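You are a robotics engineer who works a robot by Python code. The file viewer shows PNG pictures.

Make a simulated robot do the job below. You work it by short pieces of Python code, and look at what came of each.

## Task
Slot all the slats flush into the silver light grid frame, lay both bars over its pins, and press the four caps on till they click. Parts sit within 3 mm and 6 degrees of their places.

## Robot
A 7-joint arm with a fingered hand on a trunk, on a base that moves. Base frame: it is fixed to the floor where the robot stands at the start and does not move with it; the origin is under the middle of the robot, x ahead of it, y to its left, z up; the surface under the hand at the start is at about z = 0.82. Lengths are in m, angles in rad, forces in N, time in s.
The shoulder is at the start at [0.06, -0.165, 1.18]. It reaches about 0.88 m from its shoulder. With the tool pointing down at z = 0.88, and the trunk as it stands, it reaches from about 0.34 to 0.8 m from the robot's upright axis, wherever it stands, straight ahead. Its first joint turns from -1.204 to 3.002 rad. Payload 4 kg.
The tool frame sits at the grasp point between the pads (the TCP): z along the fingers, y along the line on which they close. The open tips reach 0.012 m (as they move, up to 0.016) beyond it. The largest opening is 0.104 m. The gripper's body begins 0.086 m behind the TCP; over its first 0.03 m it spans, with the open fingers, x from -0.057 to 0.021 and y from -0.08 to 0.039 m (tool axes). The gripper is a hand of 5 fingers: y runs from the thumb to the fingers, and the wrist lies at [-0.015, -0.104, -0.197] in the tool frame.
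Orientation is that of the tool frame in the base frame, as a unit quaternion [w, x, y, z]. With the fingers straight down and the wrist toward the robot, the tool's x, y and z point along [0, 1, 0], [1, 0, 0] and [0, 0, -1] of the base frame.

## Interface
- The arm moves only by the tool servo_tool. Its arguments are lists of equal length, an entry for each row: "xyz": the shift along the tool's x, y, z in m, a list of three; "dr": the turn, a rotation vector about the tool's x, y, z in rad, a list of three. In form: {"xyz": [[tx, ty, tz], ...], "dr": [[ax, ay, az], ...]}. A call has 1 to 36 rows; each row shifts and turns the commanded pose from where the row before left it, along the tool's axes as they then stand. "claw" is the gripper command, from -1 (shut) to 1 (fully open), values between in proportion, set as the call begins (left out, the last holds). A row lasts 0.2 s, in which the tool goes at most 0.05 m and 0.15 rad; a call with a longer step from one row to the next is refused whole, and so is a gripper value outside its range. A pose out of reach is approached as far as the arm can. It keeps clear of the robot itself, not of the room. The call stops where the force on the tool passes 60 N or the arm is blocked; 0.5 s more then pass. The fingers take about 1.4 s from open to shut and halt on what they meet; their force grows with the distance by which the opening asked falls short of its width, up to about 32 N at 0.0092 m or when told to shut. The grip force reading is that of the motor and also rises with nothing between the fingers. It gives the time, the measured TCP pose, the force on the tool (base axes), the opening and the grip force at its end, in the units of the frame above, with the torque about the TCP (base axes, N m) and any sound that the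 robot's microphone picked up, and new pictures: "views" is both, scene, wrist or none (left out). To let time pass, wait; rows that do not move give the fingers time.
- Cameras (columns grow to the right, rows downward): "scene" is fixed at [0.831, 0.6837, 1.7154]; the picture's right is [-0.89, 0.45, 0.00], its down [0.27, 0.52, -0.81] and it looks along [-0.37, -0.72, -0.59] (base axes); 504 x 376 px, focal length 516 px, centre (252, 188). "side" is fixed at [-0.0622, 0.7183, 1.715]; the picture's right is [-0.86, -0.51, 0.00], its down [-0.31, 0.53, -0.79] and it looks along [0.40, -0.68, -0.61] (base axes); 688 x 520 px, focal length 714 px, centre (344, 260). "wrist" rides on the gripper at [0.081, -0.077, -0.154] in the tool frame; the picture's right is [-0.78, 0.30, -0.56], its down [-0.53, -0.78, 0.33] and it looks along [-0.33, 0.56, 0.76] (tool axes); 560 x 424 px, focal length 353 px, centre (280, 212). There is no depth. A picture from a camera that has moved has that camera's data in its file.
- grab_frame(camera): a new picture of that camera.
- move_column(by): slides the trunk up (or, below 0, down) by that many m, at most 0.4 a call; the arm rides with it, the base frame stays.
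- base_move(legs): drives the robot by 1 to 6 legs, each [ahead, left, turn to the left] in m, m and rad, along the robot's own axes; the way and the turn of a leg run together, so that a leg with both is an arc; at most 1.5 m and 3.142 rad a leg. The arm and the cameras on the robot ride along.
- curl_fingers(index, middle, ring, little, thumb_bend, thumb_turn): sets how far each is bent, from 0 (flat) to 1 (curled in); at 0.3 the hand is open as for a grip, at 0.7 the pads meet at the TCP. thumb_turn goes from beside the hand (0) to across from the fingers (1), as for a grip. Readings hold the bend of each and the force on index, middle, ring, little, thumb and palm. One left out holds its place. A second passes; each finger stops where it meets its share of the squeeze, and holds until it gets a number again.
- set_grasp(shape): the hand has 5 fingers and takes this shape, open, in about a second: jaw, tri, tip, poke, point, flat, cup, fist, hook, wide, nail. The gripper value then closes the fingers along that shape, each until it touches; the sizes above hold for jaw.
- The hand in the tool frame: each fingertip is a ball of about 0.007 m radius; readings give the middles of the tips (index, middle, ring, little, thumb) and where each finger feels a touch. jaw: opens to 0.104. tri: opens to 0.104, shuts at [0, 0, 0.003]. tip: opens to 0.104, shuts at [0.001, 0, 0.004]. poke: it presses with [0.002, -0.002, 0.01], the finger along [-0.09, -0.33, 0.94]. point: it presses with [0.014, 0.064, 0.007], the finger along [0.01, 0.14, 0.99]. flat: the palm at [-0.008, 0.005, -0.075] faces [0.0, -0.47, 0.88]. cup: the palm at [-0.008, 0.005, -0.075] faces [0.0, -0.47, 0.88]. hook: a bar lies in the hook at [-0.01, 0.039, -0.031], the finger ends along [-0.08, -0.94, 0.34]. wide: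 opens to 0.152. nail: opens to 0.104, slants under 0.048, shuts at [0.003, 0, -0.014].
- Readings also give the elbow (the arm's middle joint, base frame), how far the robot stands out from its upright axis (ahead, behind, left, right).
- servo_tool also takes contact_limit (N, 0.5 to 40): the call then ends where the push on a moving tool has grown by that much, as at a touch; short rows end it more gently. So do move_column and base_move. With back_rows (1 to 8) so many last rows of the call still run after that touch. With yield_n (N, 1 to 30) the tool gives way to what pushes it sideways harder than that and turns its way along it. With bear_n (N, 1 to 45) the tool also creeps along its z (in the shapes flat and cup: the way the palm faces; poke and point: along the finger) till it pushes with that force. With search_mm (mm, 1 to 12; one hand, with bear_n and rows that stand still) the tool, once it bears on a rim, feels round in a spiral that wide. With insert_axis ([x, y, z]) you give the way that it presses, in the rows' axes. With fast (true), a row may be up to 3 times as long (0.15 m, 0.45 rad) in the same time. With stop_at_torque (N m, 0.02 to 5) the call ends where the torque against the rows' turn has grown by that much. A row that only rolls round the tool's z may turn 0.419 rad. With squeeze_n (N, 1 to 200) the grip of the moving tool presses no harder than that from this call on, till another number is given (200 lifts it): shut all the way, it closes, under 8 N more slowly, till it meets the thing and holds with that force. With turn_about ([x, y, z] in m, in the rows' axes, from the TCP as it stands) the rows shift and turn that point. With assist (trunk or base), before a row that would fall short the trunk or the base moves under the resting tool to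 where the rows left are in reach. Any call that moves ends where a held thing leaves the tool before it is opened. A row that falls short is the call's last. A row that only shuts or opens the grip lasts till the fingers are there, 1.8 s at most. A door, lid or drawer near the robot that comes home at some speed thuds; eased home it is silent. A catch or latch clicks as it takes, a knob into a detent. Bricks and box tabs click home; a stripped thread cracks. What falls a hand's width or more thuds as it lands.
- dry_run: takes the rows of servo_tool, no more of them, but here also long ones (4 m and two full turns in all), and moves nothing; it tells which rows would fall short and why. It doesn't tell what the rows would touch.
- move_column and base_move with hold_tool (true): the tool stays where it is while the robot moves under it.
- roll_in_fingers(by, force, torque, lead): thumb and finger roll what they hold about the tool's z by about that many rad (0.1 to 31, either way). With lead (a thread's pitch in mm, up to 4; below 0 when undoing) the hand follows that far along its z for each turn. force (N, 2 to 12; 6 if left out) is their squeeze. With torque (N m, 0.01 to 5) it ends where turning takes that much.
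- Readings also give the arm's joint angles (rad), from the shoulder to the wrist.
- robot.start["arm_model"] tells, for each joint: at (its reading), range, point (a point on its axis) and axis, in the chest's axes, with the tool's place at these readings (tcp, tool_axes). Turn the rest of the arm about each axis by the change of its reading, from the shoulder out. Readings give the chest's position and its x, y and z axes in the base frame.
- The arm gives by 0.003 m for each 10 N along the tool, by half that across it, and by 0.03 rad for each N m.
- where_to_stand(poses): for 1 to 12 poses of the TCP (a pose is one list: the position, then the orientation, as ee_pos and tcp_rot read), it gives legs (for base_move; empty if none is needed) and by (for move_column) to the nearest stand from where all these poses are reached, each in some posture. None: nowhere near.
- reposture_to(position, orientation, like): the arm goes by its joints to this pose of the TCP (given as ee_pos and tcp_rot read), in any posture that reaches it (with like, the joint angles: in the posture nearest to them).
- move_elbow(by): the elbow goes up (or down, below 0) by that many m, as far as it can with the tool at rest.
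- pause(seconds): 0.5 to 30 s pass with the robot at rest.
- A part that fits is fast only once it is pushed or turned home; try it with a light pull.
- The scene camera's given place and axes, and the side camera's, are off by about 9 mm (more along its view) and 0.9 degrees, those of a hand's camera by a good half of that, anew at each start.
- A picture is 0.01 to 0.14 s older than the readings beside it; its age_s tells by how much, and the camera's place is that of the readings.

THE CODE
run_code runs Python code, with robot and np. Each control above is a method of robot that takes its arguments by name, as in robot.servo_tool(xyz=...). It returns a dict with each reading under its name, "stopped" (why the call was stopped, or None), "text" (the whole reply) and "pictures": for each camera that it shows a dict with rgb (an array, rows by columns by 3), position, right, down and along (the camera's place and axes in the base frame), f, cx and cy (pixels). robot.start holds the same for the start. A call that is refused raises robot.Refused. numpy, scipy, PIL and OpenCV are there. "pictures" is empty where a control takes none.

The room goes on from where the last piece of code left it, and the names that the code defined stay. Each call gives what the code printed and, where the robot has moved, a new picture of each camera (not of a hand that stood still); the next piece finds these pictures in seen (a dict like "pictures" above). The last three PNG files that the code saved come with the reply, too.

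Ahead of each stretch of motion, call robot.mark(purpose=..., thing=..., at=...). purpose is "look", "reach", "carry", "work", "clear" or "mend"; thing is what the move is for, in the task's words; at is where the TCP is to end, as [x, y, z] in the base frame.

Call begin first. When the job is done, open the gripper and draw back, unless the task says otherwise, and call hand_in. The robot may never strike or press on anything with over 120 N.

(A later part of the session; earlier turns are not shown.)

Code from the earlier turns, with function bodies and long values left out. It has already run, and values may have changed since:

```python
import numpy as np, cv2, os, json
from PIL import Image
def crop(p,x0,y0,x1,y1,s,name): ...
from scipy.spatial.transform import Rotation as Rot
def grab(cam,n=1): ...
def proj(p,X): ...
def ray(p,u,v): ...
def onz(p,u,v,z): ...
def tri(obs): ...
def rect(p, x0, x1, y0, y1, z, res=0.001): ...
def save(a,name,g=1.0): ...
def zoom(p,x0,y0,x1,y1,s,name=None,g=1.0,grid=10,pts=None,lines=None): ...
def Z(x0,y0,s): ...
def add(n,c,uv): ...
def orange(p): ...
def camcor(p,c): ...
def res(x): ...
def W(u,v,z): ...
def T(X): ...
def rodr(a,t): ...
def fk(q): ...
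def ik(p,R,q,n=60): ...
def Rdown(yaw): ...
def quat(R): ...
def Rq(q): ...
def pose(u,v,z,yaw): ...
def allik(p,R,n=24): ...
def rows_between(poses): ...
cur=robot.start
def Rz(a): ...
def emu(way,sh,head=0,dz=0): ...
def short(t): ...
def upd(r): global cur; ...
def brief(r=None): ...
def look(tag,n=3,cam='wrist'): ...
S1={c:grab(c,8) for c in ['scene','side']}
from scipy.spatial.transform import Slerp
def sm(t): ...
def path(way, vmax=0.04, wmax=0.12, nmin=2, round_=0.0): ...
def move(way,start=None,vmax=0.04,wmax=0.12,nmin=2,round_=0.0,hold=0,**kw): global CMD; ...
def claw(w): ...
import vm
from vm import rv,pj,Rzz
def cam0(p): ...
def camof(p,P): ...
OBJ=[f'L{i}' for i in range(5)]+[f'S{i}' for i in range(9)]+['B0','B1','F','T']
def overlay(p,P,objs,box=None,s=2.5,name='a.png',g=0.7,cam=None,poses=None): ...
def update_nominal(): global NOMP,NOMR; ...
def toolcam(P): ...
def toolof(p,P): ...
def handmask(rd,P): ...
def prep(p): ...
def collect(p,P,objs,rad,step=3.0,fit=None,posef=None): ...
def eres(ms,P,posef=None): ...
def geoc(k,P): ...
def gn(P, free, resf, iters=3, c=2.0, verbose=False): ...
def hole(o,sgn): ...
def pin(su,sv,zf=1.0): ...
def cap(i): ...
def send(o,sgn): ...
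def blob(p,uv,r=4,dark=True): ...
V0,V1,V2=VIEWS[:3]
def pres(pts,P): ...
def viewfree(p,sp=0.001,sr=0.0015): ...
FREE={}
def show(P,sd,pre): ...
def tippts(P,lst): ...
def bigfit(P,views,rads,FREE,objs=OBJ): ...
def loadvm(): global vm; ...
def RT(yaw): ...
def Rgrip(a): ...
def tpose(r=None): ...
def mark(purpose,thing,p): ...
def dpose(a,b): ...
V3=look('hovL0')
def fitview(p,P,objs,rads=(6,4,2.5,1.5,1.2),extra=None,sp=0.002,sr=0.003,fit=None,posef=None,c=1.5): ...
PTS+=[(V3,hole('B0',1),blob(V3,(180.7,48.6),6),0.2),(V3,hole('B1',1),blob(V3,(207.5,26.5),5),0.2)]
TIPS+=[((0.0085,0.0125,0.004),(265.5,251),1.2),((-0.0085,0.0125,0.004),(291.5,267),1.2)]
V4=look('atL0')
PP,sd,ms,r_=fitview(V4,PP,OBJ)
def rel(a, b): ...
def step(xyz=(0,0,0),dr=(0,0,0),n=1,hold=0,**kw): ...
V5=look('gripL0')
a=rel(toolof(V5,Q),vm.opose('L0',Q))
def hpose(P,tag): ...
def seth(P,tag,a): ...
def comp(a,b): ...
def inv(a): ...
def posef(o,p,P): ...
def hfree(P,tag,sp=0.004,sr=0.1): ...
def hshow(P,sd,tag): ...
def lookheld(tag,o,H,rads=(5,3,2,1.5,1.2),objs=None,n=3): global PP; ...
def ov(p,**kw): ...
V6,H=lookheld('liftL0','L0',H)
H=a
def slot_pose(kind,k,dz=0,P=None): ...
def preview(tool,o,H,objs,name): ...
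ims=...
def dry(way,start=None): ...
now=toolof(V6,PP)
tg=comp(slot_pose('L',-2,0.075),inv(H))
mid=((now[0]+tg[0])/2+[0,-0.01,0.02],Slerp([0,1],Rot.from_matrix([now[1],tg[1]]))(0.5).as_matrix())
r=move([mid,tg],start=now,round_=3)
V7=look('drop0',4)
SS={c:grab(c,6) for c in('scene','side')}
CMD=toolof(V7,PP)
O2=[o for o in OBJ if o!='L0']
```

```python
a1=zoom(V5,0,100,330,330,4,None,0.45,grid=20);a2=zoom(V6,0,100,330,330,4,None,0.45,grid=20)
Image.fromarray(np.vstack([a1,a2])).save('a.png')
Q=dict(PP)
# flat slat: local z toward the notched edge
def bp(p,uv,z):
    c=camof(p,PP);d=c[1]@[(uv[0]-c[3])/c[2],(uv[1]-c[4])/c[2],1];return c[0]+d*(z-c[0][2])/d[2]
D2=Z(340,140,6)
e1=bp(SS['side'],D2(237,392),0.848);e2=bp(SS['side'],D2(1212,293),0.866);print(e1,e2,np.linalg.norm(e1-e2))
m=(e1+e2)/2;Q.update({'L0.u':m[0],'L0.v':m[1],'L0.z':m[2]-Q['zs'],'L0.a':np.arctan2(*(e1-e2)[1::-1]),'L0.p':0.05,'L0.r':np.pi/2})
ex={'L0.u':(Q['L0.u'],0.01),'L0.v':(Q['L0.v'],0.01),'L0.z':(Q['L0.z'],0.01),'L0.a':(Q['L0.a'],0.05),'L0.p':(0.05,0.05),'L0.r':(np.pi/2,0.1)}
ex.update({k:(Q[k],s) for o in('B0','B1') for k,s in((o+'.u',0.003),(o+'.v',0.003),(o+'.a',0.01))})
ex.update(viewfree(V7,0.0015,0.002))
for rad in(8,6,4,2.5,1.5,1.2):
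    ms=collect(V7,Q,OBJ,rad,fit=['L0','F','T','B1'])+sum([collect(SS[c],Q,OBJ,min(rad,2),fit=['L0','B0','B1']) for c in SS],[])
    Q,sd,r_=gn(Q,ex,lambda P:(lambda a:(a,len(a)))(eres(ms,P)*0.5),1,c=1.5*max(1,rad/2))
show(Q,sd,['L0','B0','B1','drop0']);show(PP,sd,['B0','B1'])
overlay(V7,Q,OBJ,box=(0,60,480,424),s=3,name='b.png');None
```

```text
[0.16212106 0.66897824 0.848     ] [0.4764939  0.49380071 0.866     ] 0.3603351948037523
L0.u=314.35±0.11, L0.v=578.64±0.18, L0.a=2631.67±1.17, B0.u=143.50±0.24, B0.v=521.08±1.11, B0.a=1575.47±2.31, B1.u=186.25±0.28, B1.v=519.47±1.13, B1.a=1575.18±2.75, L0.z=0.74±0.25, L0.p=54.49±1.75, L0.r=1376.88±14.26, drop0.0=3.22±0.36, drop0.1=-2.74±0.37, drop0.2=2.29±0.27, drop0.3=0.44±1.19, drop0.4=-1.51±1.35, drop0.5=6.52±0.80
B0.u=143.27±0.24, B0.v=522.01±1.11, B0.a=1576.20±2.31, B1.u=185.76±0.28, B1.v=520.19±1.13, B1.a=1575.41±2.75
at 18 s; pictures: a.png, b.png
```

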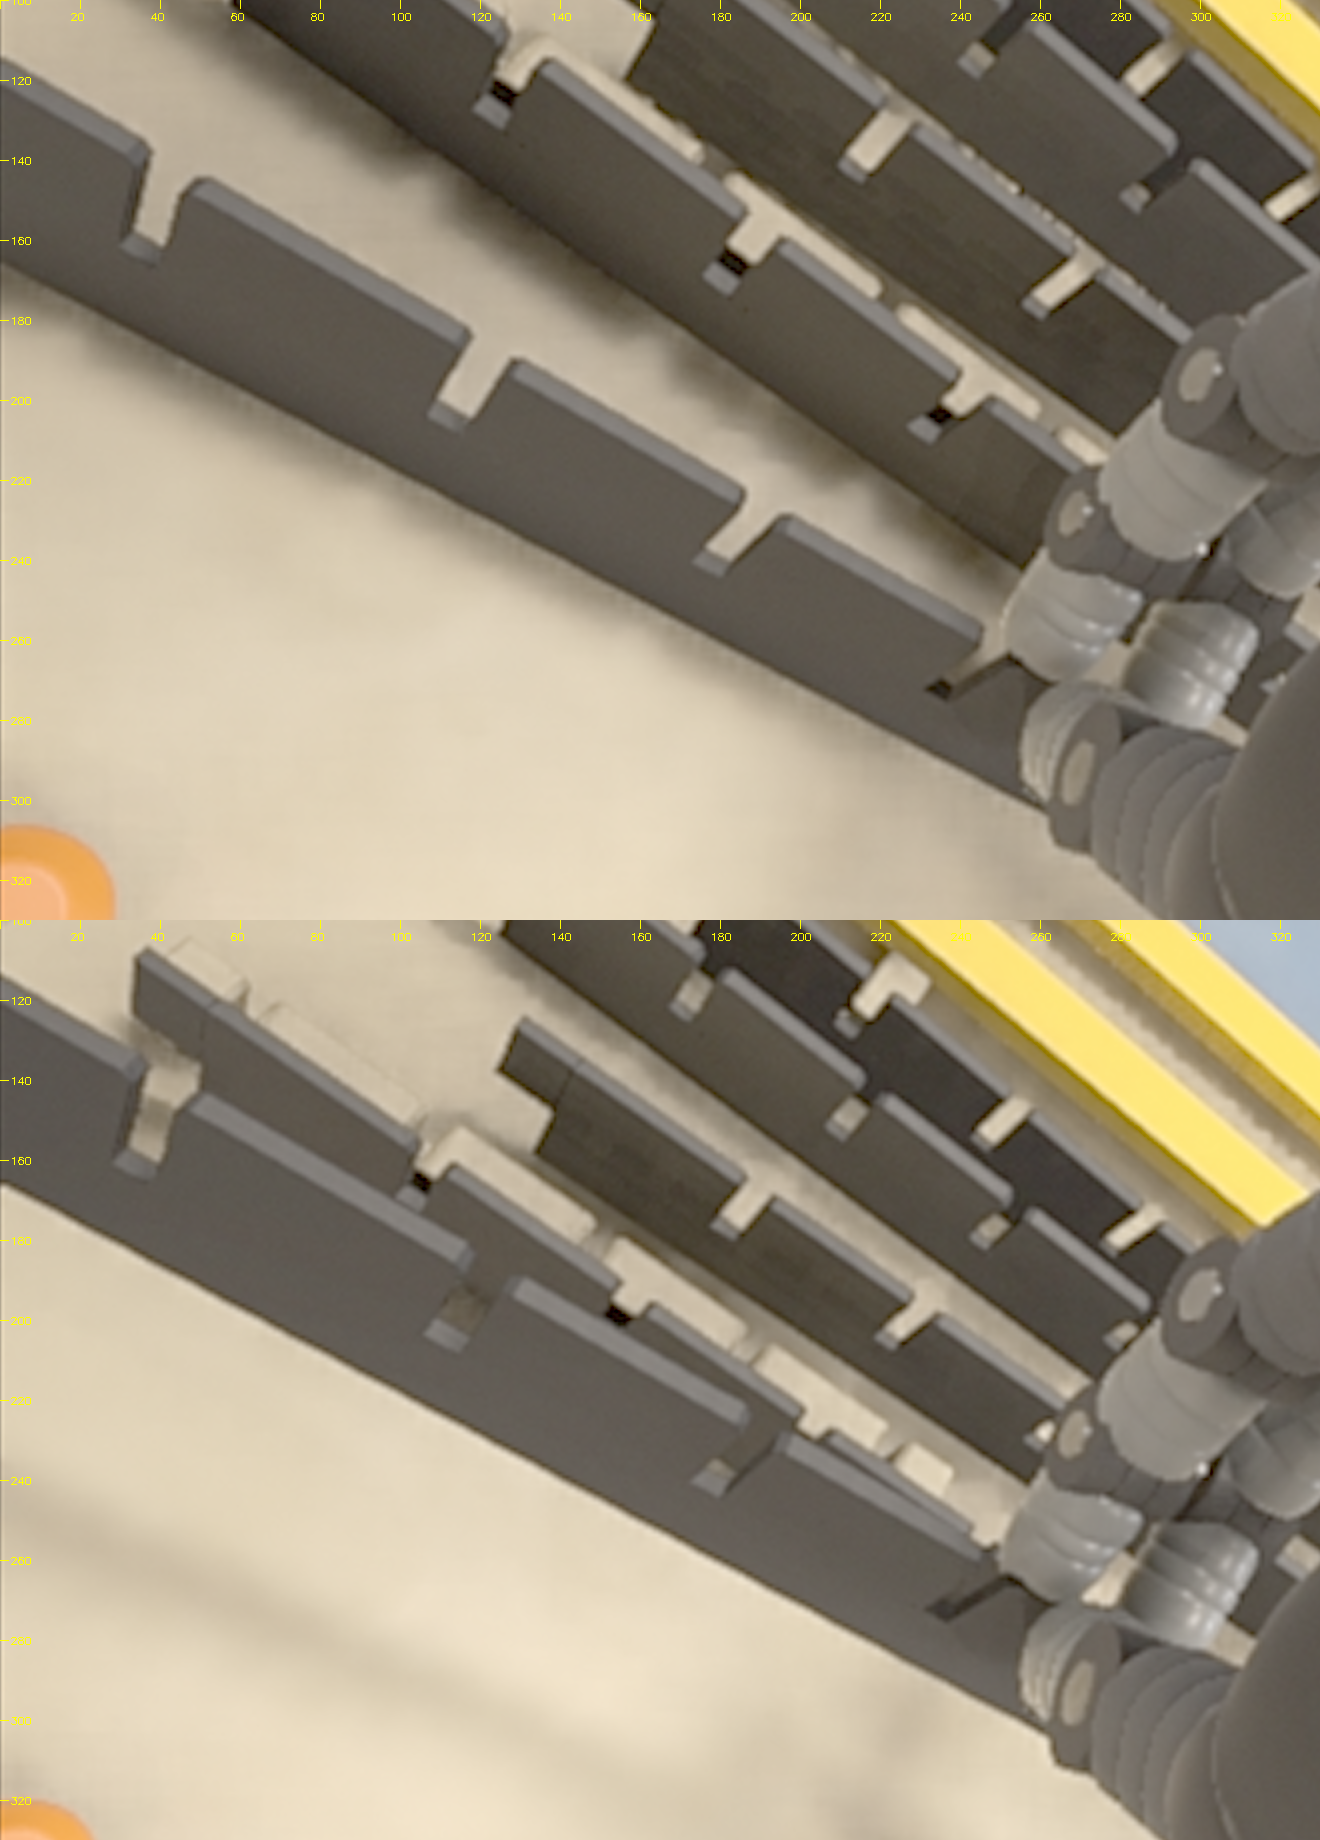

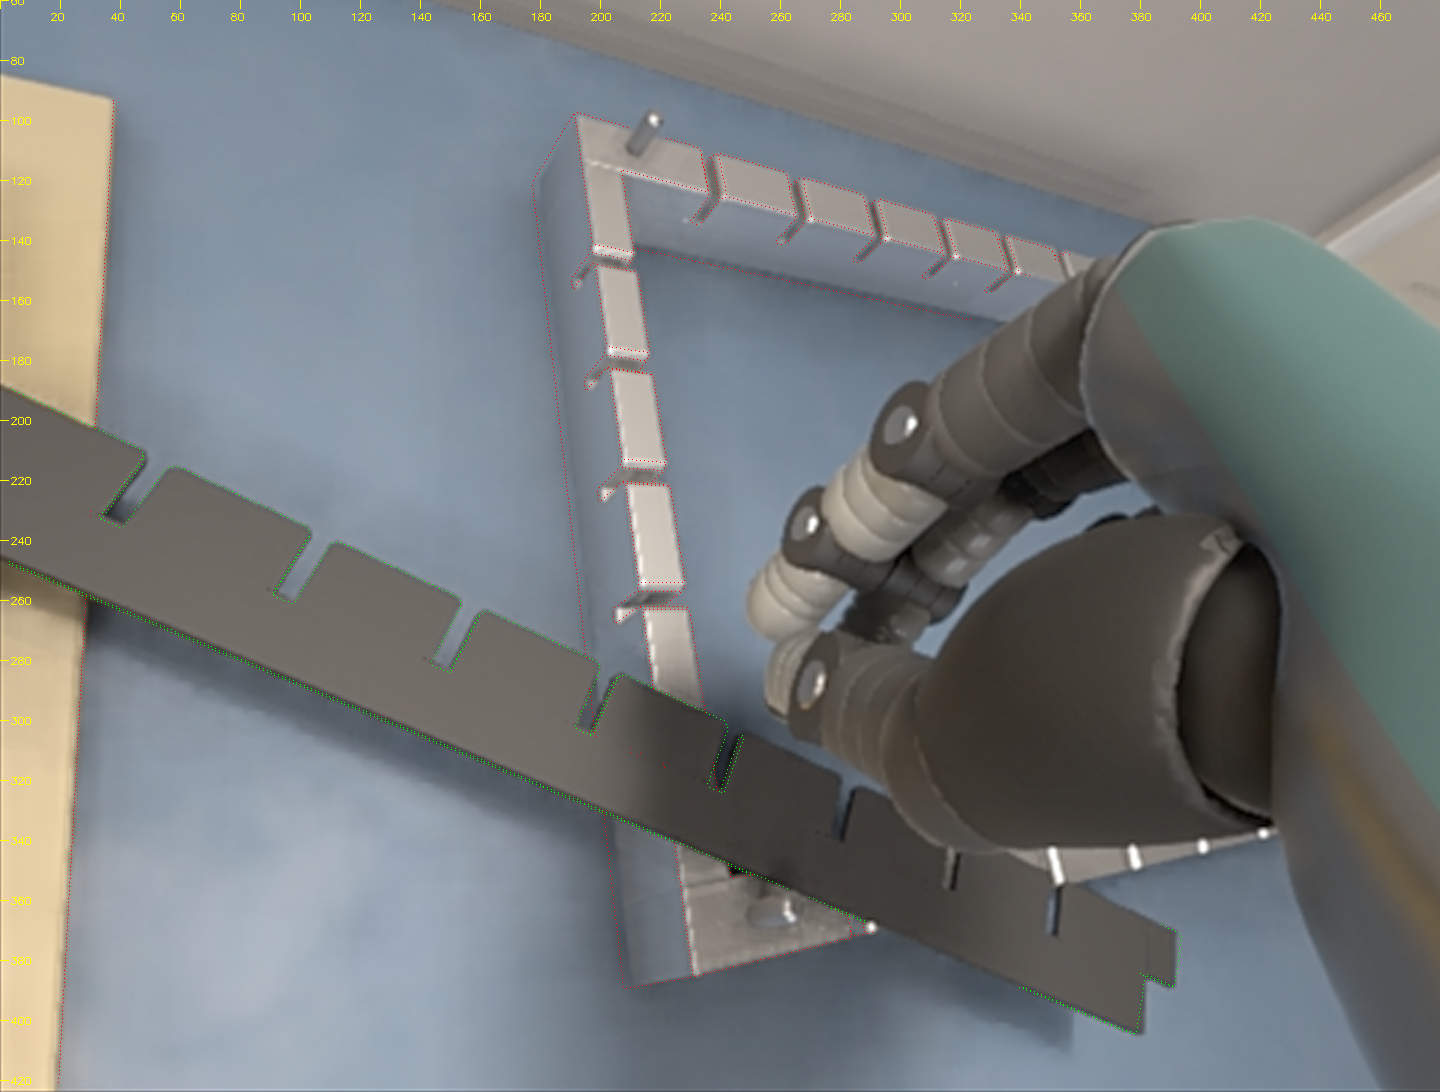

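```python
for k in 'uvazpr': PP['L5.'+k]=Q['L0.'+k]
PP['_zof']['L5']='zs';PP['L5.r']=1.53;PP['L5.p']=0.074
for j in range(6): PP[f'drop0.{j}']=Q[f'drop0.{j}']
SD=SS
O5=[o for o in OBJ if o!='L0']+['L5']
for p in [S1['scene'],S1['side'],V0,V1,V2,V3]: p['objs']=OBJ;p['fit']=OBJ
for p in [V4,V5,V6]: p['objs']=OBJ;p['fit']=[o for o in OBJ if o not in('L0','L1')];FREE.update(viewfree(p))
V6['objs']=OBJ;V6.pop('held',None);V6['fit']=['L2','L3','L4','B0','B1','F','T','S7','S8']
V7['objs']=O5;V7['fit']=['L5','F','T'];FREE.update(viewfree(V7))
for c in SD: SD[c]['objs']=O5;SD[c]['fit']=['L5']
FREE.update({'L5.u':(PP['L5.u'],0.01),'L5.v':(PP['L5.v'],0.01),'L5.z':(PP['L5.z'],0.01),'L5.a':(PP['L5.a'],0.05),'L5.p':(0.07,0.05),'L5.r':(1.53,0.03)})
FREE.update({'F.p':(0,0.002),'F.r':(0,0.002)})
PTS+=[(V7,pin(-1,1),(218.3,99.8),0.5),(V7,pin(-1,-1),(262,363),1.0)]
def bigfit(P,views,rads,FREE):
    for rad in rads:
        ms=[]
        for p in views: ms+=collect(p,P,p['objs'],rad if p['cam']=='wrist' else min(rad,1.5),step=4 if p['cam']=='wrist' else 3,fit=p['fit'],posef=posef)
        def rf(P):
            a=np.r_[eres(ms,P,posef)*0.5,pres(PTS,P)];return np.r_[a,tippts(P,TIPS)],len(a)
        P,sd,r=gn(P,FREE,rf,1,c=1.0)
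        print(rad,len(r),np.median(np.abs(r)))
    return P,sd,ms
BV=[S1['scene'],S1['side'],SD['scene'],SD['side'],V0,V1,V2,V3,V4,V5,V6,V7]
for p in BV:
    if p['cam']=='wrist': FREE.update(viewfree(p,0.0012,0.002))
PP,sd,ms=bigfit(PP,BV,[2.5,2,1.5,1.2],FREE)
show(PP,sd,['mount','z','F','p','L5','LL','LB','SL','SB','t','h','w','d','c','BL','BW','bias.w','fw'])
for p in BV[4:]:
    print(p['tag'],np.round([PP[f"{p['tag']}.{j}"]*1000 for j in range(6)],1),'read-vis',dpose(tpose(p['reading']),toolof(p,PP)))
zoom(V7,175,85,335,280,7,'a.png',1.3)
overlay(V7,PP,O5,box=(175,85,335,280),s=7,name='b.png',g=1.3);None
```

```text
2.5 8853 0.1852409053296924
2 8567 0.17903018434205764
1.5 8539 0.17820610573349654
1.2 8339 0.16928793215560473
t=2.80±0.08, h=29.39±0.10, ht=14.31±0.10, pitch=33.99±0.07, LL=359.21±0.78, LB=337.94±0.74, wn=4.39±0.07, cn=1.16±0.52, cnd=1.42±0.37, dn=15.40±0.13, SL=224.41±0.57, SB=203.07±0.54, ws=3.09±0.24, cs=1.00±0.00, csd=2.00±0.00, ds=15.29±1.04, BL=358.90±0.86, BW=18.80±0.35, FA=181.40±0.58, FB=119.67±0.40, Fwa=12.02±0.33, Fwb=17.37±0.40, FH=35.00±0.00, Fw=4.00±0.00, Fc=1.50±0.00, Fcd=2.00±0.00, Fd=16.00±0.00, pu=164.54±0.35, pv=110.50±0.43, ph=16.21±0.41, ztray=829.52±1.13, zs=859.90±1.00, zb=846.63±1.02, F.u=507.81±1.25, F.v=631.04±1.23, F.z=857.52±1.10, F.a=-8.63±2.79, mount.0=0.92±0.37, mount.3=7.07±1.61, mount.1=2.00±0.44, mount.4=8.85±1.23, mount.2=5.77±1.06, mount.5=-4.25±1.96, zc=837.04±1.11, way1.0=0.66±0.49, way1.1=-0.71±0.51, way1.2=-0.16±0.47, way1.3=0.52±1.00, way1.4=0.94±0.96, way1.5=-0.09±0.78, bias.wrist.L=10.49±42.74, bias.wrist.B=-198.42±134.88, bias.wrist.F=270.13±108.79, bias.wrist.T=76.38±154.80, fw=-0.11±0.29, hovL0.0=-0.84±0.48, hovL0.1=1.56±0.58, hovL0.2=0.88±0.48, hovL0.3=1.14±1.03, hovL0.4=-0.28±0.95, hovL0.5=-0.04±0.80, L5.u=313.70±0.87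, L5.v=580.56±0.81, L5.a=2631.96±2.87, L5.z=-0.88±0.41, L5.p=56.05±1.99, L5.r=1431.63±13.36, drop0.0=2.09±0.79, drop0.1=-1.06±0.86, drop0.2=2.19±0.59, drop0.3=-0.52±1.50, drop0.4=-0.50±1.55, drop0.5=4.90±1.16, F.p=-2.13±1.17, F.r=0.05±1.43
start [-1.3  0.6 -0.5  0.5 -2.  -0.7] read-vis (array([-1.01, -0.99,  2.86]), array([1.6, 1.2, 0.2]))
afterbase [-1.1 -0.5 -2.   1.4 -2.8  1.5] read-vis (array([ 1.43, -1.11,  2.22]), array([-2.4,  2.7, -1.1]))
way1 [ 0.7 -0.7 -0.2  0.5  0.9 -0.1] read-vis (array([-2.29, -0.73,  0.28]), array([0.1, 0.3, 0.1]))
hovL0 [-0.8  1.6  0.9  1.1 -0.3 -0. ] read-vis (array([-1.73, -0.06,  0.48]), array([-1. ,  1.6,  2.1]))
atL0 [ 0.1  0.8  0.4  1.2 -0.2 -2. ] read-vis (array([-1.04, -0.95,  0.34]), array([0.7, 2.8, 3.4]))
gripL0 [ 0.1 -0.3 -0.2  1.7 -1.7 -1.7] read-vis (array([-0.83, -1.04, -0.32]), array([0.8, 2.9, 4.4]))
liftL0 [ 0.1 -0.8 -0.6 -0.3 -0.  -0.9] read-vis (array([ 0.45, -0.57,  1.41]), array([1.9, 2.2, 2.4]))
drop0 [ 2.1 -1.1  2.2 -0.5 -0.5  4.9] read-vis (array([-2.81,  1.14, -2.22]), array([ 1.8,  4.3, -4.7]))
at 18 s; pictures: a.png, b.png
```

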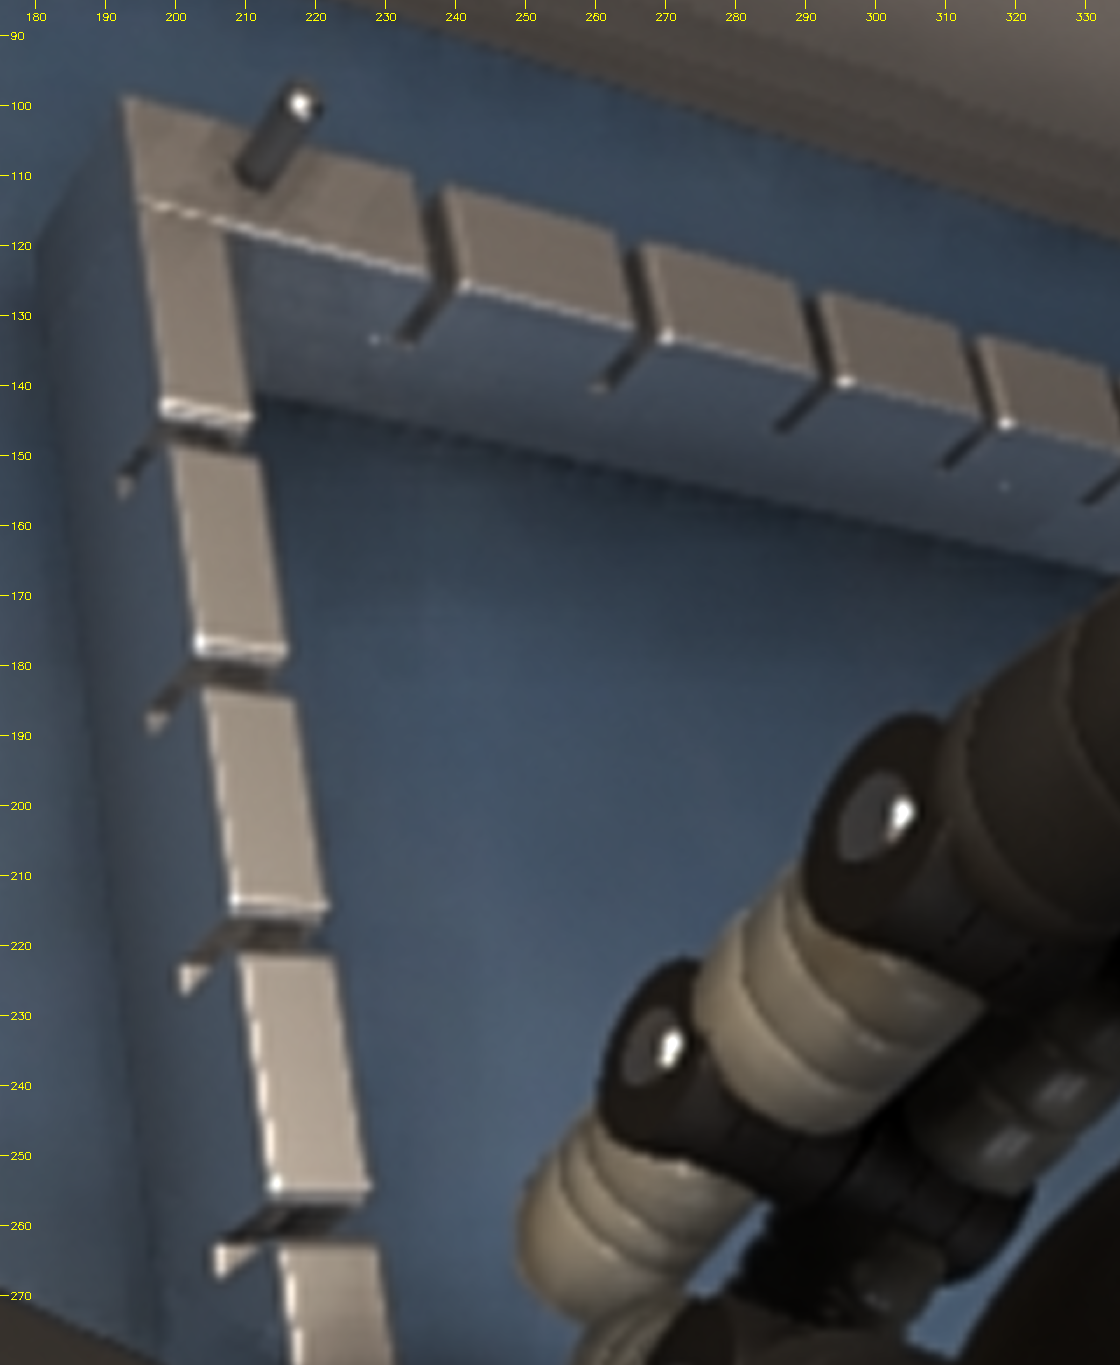

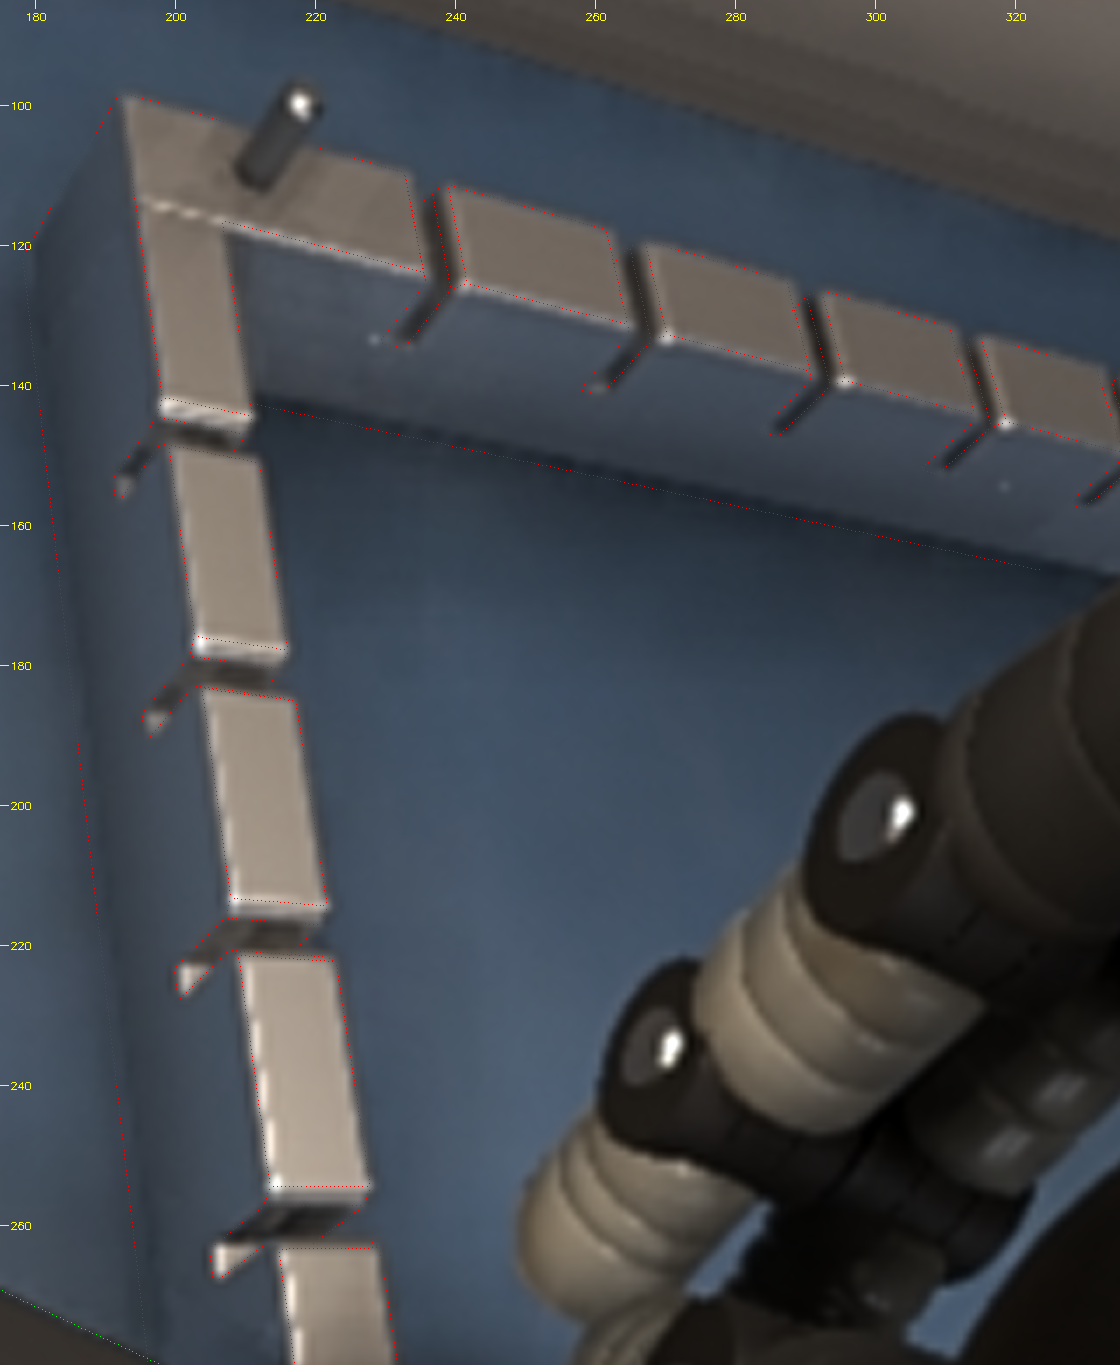

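```python
tc=toolcam(PP)
def onx(uv,x):
    d=tc[1]@[(uv[0]-280)/353,(uv[1]-212)/353,1];return tc[0]+d*(x-tc[0][0])/d[0]
for nm,dip,pip,tip_,th in [('w103',(297.5,178),(319,168),(0.0063,0.058,0.0025),(239.5,383)),('w30',(279,209),(307.5,177),(0.009,0.0223,0.0039),(257,331)),('w11',(272.3,222),(303,190),(0.0085,0.0125,0.004),(262.3,309)),('grip',(268.8,228.5),(300,194),(0.009,0.007,0.003),(269.7,292.5)),('shut',(268,234.5),(300,202),(0.0087,0.0045,0.0045),(270,287))]:
    print(nm,'DIP',np.round(onx(dip,0.0172)*1000,1),'PIP',np.round(onx(pip,0.019)*1000,1),'thumbIP',np.round(onx(th,0.0095)*1000,1))
# hand as seen by the fixed cameras now
tl=toolof(V7,PP)
pts=np.array([[0.0087,0.0045,0.0045],[0.009,0.021,-0.005],[0.01,0.034,-0.022],[0.01,0.031,-0.062],[0,-0.004,0.003],[0,-0.016,-0.014],[0,-0.03,-0.04],[-0.0245,-0.0076,-0.0558],[-0.0363,-0.008,-0.0618]])
X=pts@tl[1].T+tl[0]
zoom(SD['scene'],175,85,245,155,14,'a.png',0.6,pts=pj(camof(SD['scene'],PP),X))
zoom(SD['side'],435,90,535,185,10,'b.png',0.6,pts=pj(camof(SD['side'],PP),X));None
```

```text
w103 DIP [ 17.2  47.  -19.3] PIP [ 19.   39.3 -41.8] thumbIP [  9.5 -54.3 -18.5]
w30 DIP [ 17.2  29.1 -11.3] PIP [ 19.   38.1 -33.6] thumbIP [  9.5 -33.9 -18.1]
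w11 DIP [17.2 21.3 -9.4] PIP [ 19.   29.5 -33.7] thumbIP [  9.5 -23.8 -16. ]
grip DIP [17.2 17.6 -8.2] PIP [ 19.   27.8 -32.1] thumbIP [  9.5 -16.2 -17.5]
shut DIP [ 17.2  13.2 -10.1] PIP [ 19.   21.5 -34.9] thumbIP [  9.5 -13.2 -16. ]
at 18 s; pictures: a.png, b.png
```

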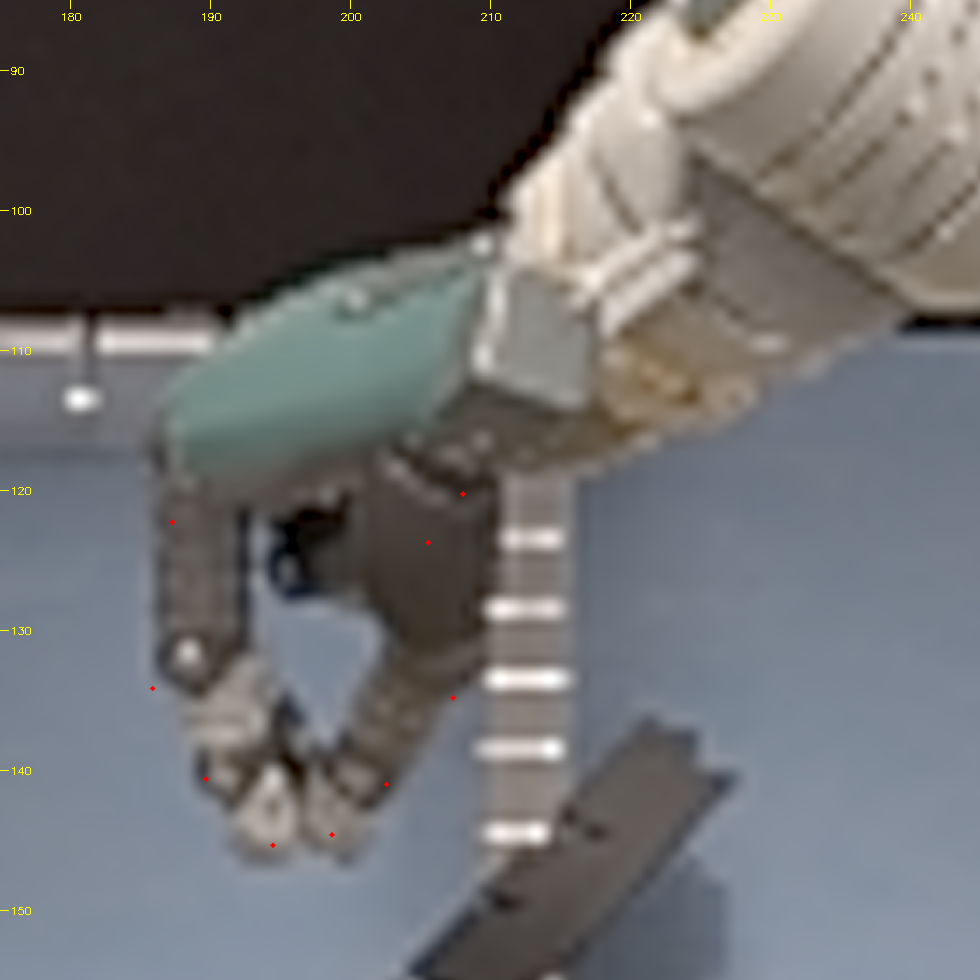

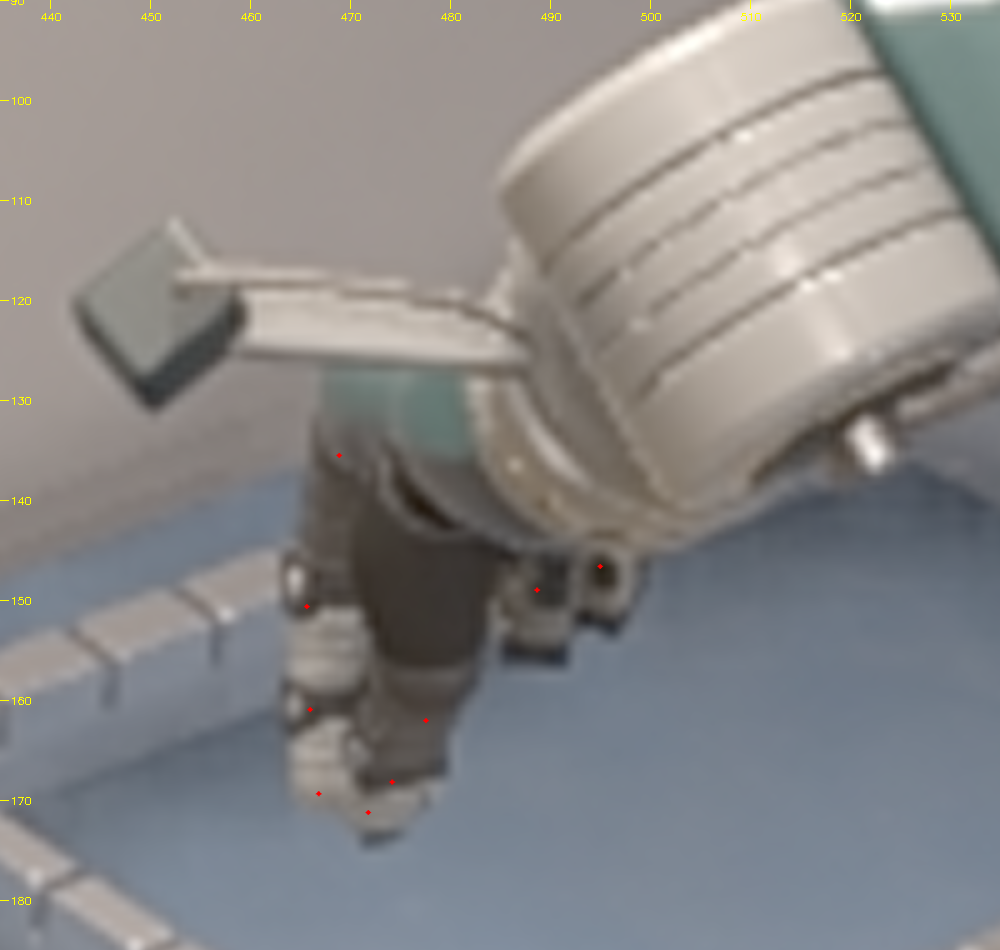

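```python
PP.update(FA=0.182,FB=0.120,Fwa=0.012,Fwb=0.018,FH=0.032,Fw=0.0038,Fd=0.015)
def Gframe(P,o='L5',s=0.051):
    p,R=vm.opose(o,P);ex=R[:,0];ey=np.cross(ex,[0,0,1.]);ey/=np.linalg.norm(ey);ez=np.cross(ey,ex)
    N=p+R@[s,-0.0015,0]
    return N-0.03*ey,ex,ey,ez
def flip_pose(G,yb,zb,w,phi=np.radians(35)):
    o,ex,ey,ez=G;y=np.cos(phi)*ey-np.sin(phi)*ez;R=np.c_[ex,y,np.cross(ex,y)]
    return o+yb*ey+zb*ez-R@[0,w/2+0.0072,0.004],R
G=Gframe(PP);print(np.round(G,4))
now=toolof(V7,PP)
pre=flip_pose(G,0.043,0.025,0.026);low=flip_pose(G,0.043,-0.011,0.026)
print(dry([pre,low,flip_pose(G,0.022,-0.011,0.026)],now))
mark('mend','fallen long slat',flip_pose(G,0.022,-0.011,0.026)[0])
r=move([pre],start=now,claw=claw(0.026),vmax=0.03);print(r['joint angles'],r['fingertips'])
V8=look('preflip');print('cam-cmd',dpose(toolof(V8,PP),CMD))
overlay(V8,PP,O5,name='a.png');None
```

```text
[[ 0.2548  0.5794  0.8547]
 [-0.8716  0.4871 -0.056 ]
 [ 0.4879  0.8729 -0.    ]
 [-0.0489  0.0273  0.9984]]
every row is in reach
t 20.1 uvz [0.2678 0.6036 0.8946] yaw -31.59 F [-0.3, -0.3, 0.3] Tq [-0.01, 0.06, 0.01] w 0.0253 gf 0.1 stop None {}
[1.791, 1.014, -2.065, 1.51, -1.477, 1.318, -1.761] [[0.008, 0.0197, 0.0046], [-0.0085, 0.0205, 0.0043], [-0.0245, -0.0076, -0.0558], [-0.0363, -0.008, -0.0618], [0.002, -0.0212, 0.0031]]
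cam-cmd (array([ 1.73, -0.86, -1.38]), array([-1.8,  3.2, -8.3]))
at 20 s; pictures: scene, wrist, side, a.png
```

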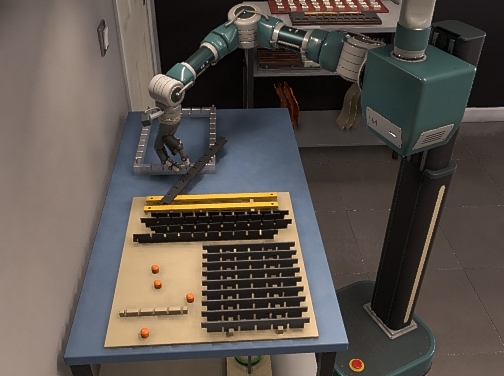

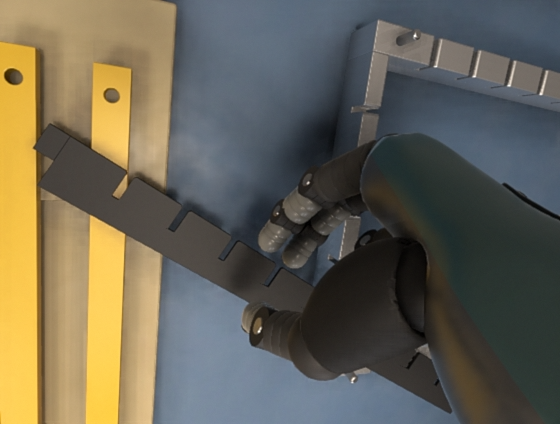

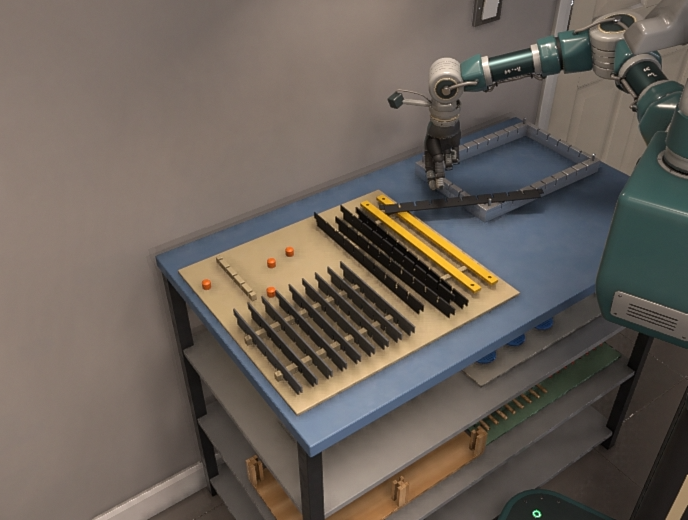

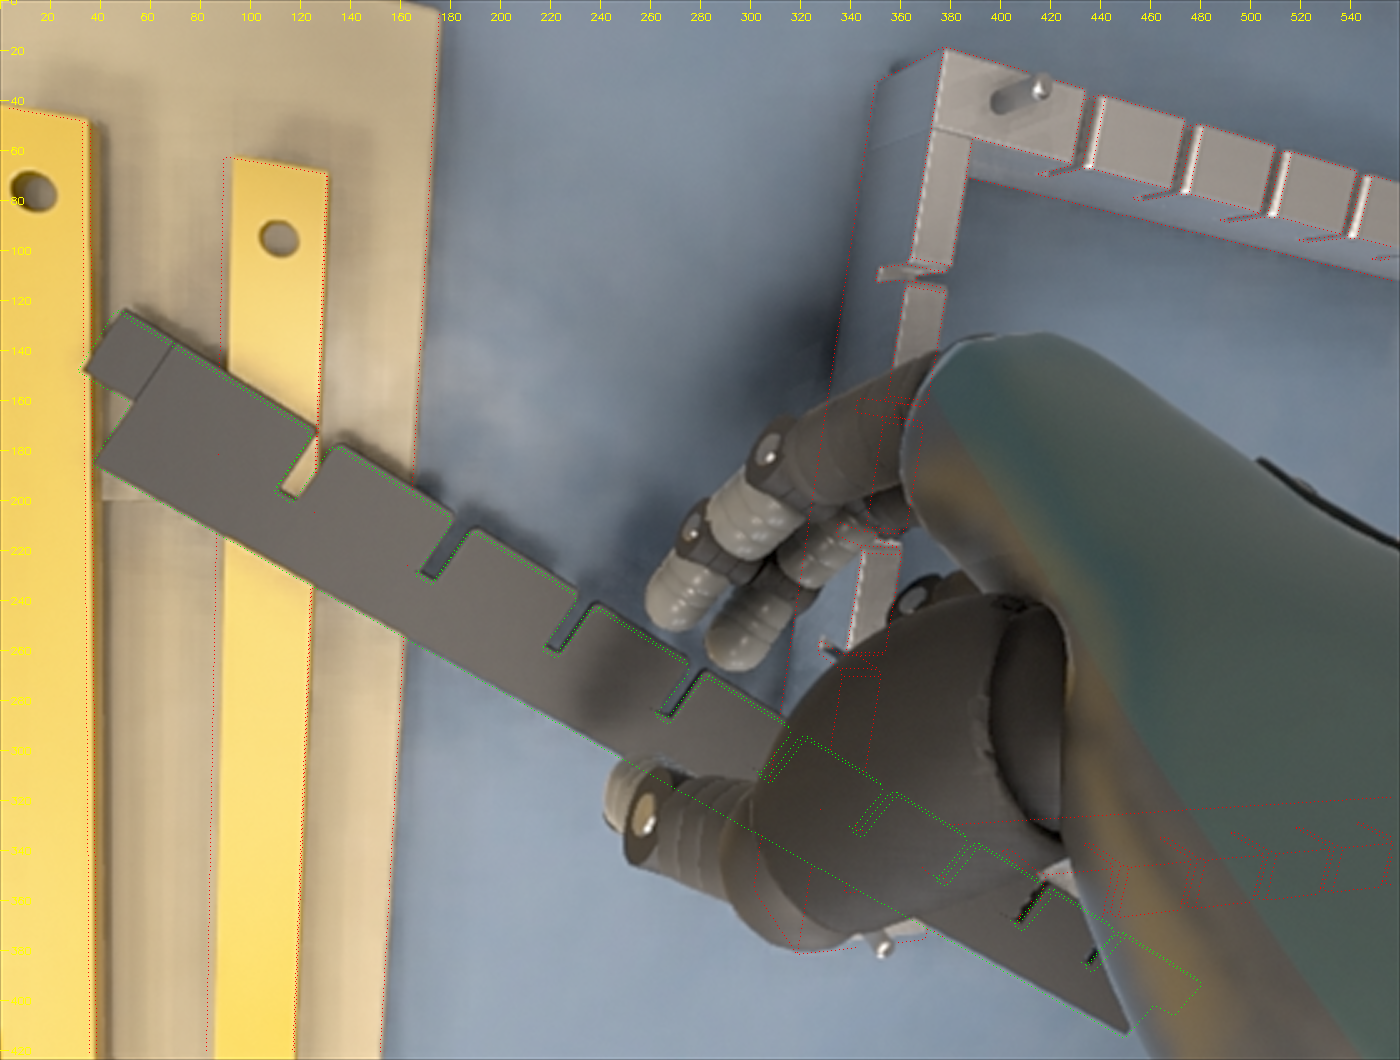

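```python
for k in('FA','FB','Fwa','Fwb'): FREE[k]=(PP[k],0.0003)
FREE['pitch']=(0.034,0.00003)
V8['objs']=O5;V8['fit']=['L5','F','T','B0','B1'];FREE.update(viewfree(V8,0.0012,0.002))
PTS+=[(V8,pin(-1,1),(416.6,35.2),0.8),(V8,pin(-1,-1),(353,379),0.8)]
PP,sd,ms,r_=fitview(V8,PP,O5,rads=(3,2,1.5))
BV.append(V8)
PP,sd,ms=bigfit(PP,BV,[3,2,1.5,1.2],FREE)
show(PP,sd,['mount','z','F','p','L5','LL','LB','SL','SB','t','h','wn','ws','d','c','B','bias.w','fw'])
for p in BV[4:]:
    print(p['tag'],np.round([PP[f"{p['tag']}.{j}"]*1000 for j in range(6)],1),'read-vis',dpose(tpose(p['reading']),toolof(p,PP)))
print(tippts(PP,TIPS))
overlay(V8,PP,O5,box=(0,0,480,424),s=3,name='a.png');None
```

```text
3 9716 0.19346792565815835
2 9294 0.17833925817824225
1.5 9229 0.1789745234309939
1.2 8978 0.1688842351843326
t=2.65±0.08, h=29.75±0.07, ht=14.55±0.09, pitch=34.01±0.03, LL=359.57±0.30, LB=338.35±0.29, wn=4.36±0.07, cn=0.59±0.24, cnd=1.66±0.56, dn=15.47±0.11, SL=224.75±0.38, SB=203.20±0.39, ws=2.98±0.25, cs=1.00±0.00, csd=2.00±0.00, ds=14.88±1.43, BL=358.97±0.44, BW=18.03±0.12, BH=5.00±0.00, FA=181.88±0.24, FB=119.95±0.16, Fwa=12.13±0.18, Fwb=17.79±0.17, FH=32.00±0.00, Fw=3.80±0.00, Fc=1.50±0.00, Fcd=2.00±0.00, Fd=15.00±0.00, pu=164.74±0.16, pv=110.77±0.30, ph=16.17±0.37, ztray=829.22±1.01, zs=859.69±0.94, zb=846.09±0.95, B0.u=142.74±0.60, B0.v=522.84±0.49, B0.a=1577.84±2.05, B1.u=185.19±0.61, B1.v=521.14±0.52, B1.a=1577.05±2.05, F.u=508.52±0.74, F.v=631.00±0.96, F.z=856.90±1.00, F.a=-8.34±2.15, mount.0=0.99±0.35, mount.3=6.45±1.35, mount.1=1.92±0.39, mount.4=8.31±1.05, mount.2=5.58±0.98, mount.5=-3.89±1.66, zc=836.72±1.04, bias.wrist.L=33.76±42.42, bias.wrist.B=82.64±60.15, bias.wrist.F=205.18±75.58, bias.wrist.T=67.27±151.75, fw=-0.08±0.29, hovL0.0=-0.74±0.46, hovL0.1=1.64±0.55, hovL0.2=0.69±0.44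, hovL0.3=1.35±1.02, hovL0.4=-0.09±0.94, hovL0.5=0.06±0.78, L5.u=313.96±0.63, L5.v=580.35±0.67, L5.a=2633.01±2.13, L5.z=-1.56±0.30, L5.p=52.55±1.33, L5.r=1499.12±8.05, drop0.0=2.45±0.57, drop0.1=-1.68±0.73, drop0.2=1.67±0.53, drop0.3=1.03±1.37, drop0.4=-0.39±1.46, drop0.5=5.31±0.95, F.p=-1.86±1.10, F.r=0.96±1.27, preflip.0=-0.60±0.58, preflip.1=-0.28±0.68, preflip.2=1.37±0.50, preflip.3=-2.35±1.42, preflip.4=-0.51±1.49, preflip.5=0.32±0.88
start [-1.5  0.9 -0.4  0.8 -2.  -1. ] read-vis (array([-0.82, -1.28,  2.81]), array([1.3, 1.2, 0.5]))
afterbase [-1.  -0.4 -2.   1.8 -2.6  1.5] read-vis (array([ 1.28, -1.24,  2.19]), array([-2.8,  2.5, -1. ]))
way1 [ 0.7 -0.6 -0.4  0.6  0.6 -0.2] read-vis (array([-2.41, -0.89,  0.48]), array([0. , 0.6, 0.2]))
hovL0 [-0.7  1.6  0.7  1.4 -0.1  0.1] read-vis (array([-1.81, -0.19,  0.7 ]), array([-1.2,  1.4,  2. ]))
atL0 [ 0.1  0.9  0.2  1.6  0.2 -1.8] read-vis (array([-1.03, -1.09,  0.54]), array([0.3, 2.4, 3.1]))
gripL0 [ 0.2 -0.2 -0.4  2.  -1.4 -1.5] read-vis (array([-0.83, -1.19, -0.09]), array([0.5, 2.5, 4.3]))
liftL0 [ 0.2 -0.7 -0.7 -0.2  0.2 -1. ] read-vis (array([ 0.38, -0.73,  1.59]), array([1.8, 1.9, 2.5]))
drop0 [ 2.4 -1.7  1.7  1.  -0.4  5.3] read-vis (array([-3.14,  1.49, -1.75]), array([ 0.3,  4.2, -5.1]))
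preflip [-0.6 -0.3  1.4 -2.4 -0.5  0.3] read-vis (array([-0.34, -0.47, -0.04]), array([3. , 3. , 2.5]))
[ 0.19155934 -0.2790669  -0.46481347 -0.10079278  0.84378363  0.21636887
  0.63695339  0.39460251 -0.82014356  0.01962558]
at 20 s; pictures: a.png
```

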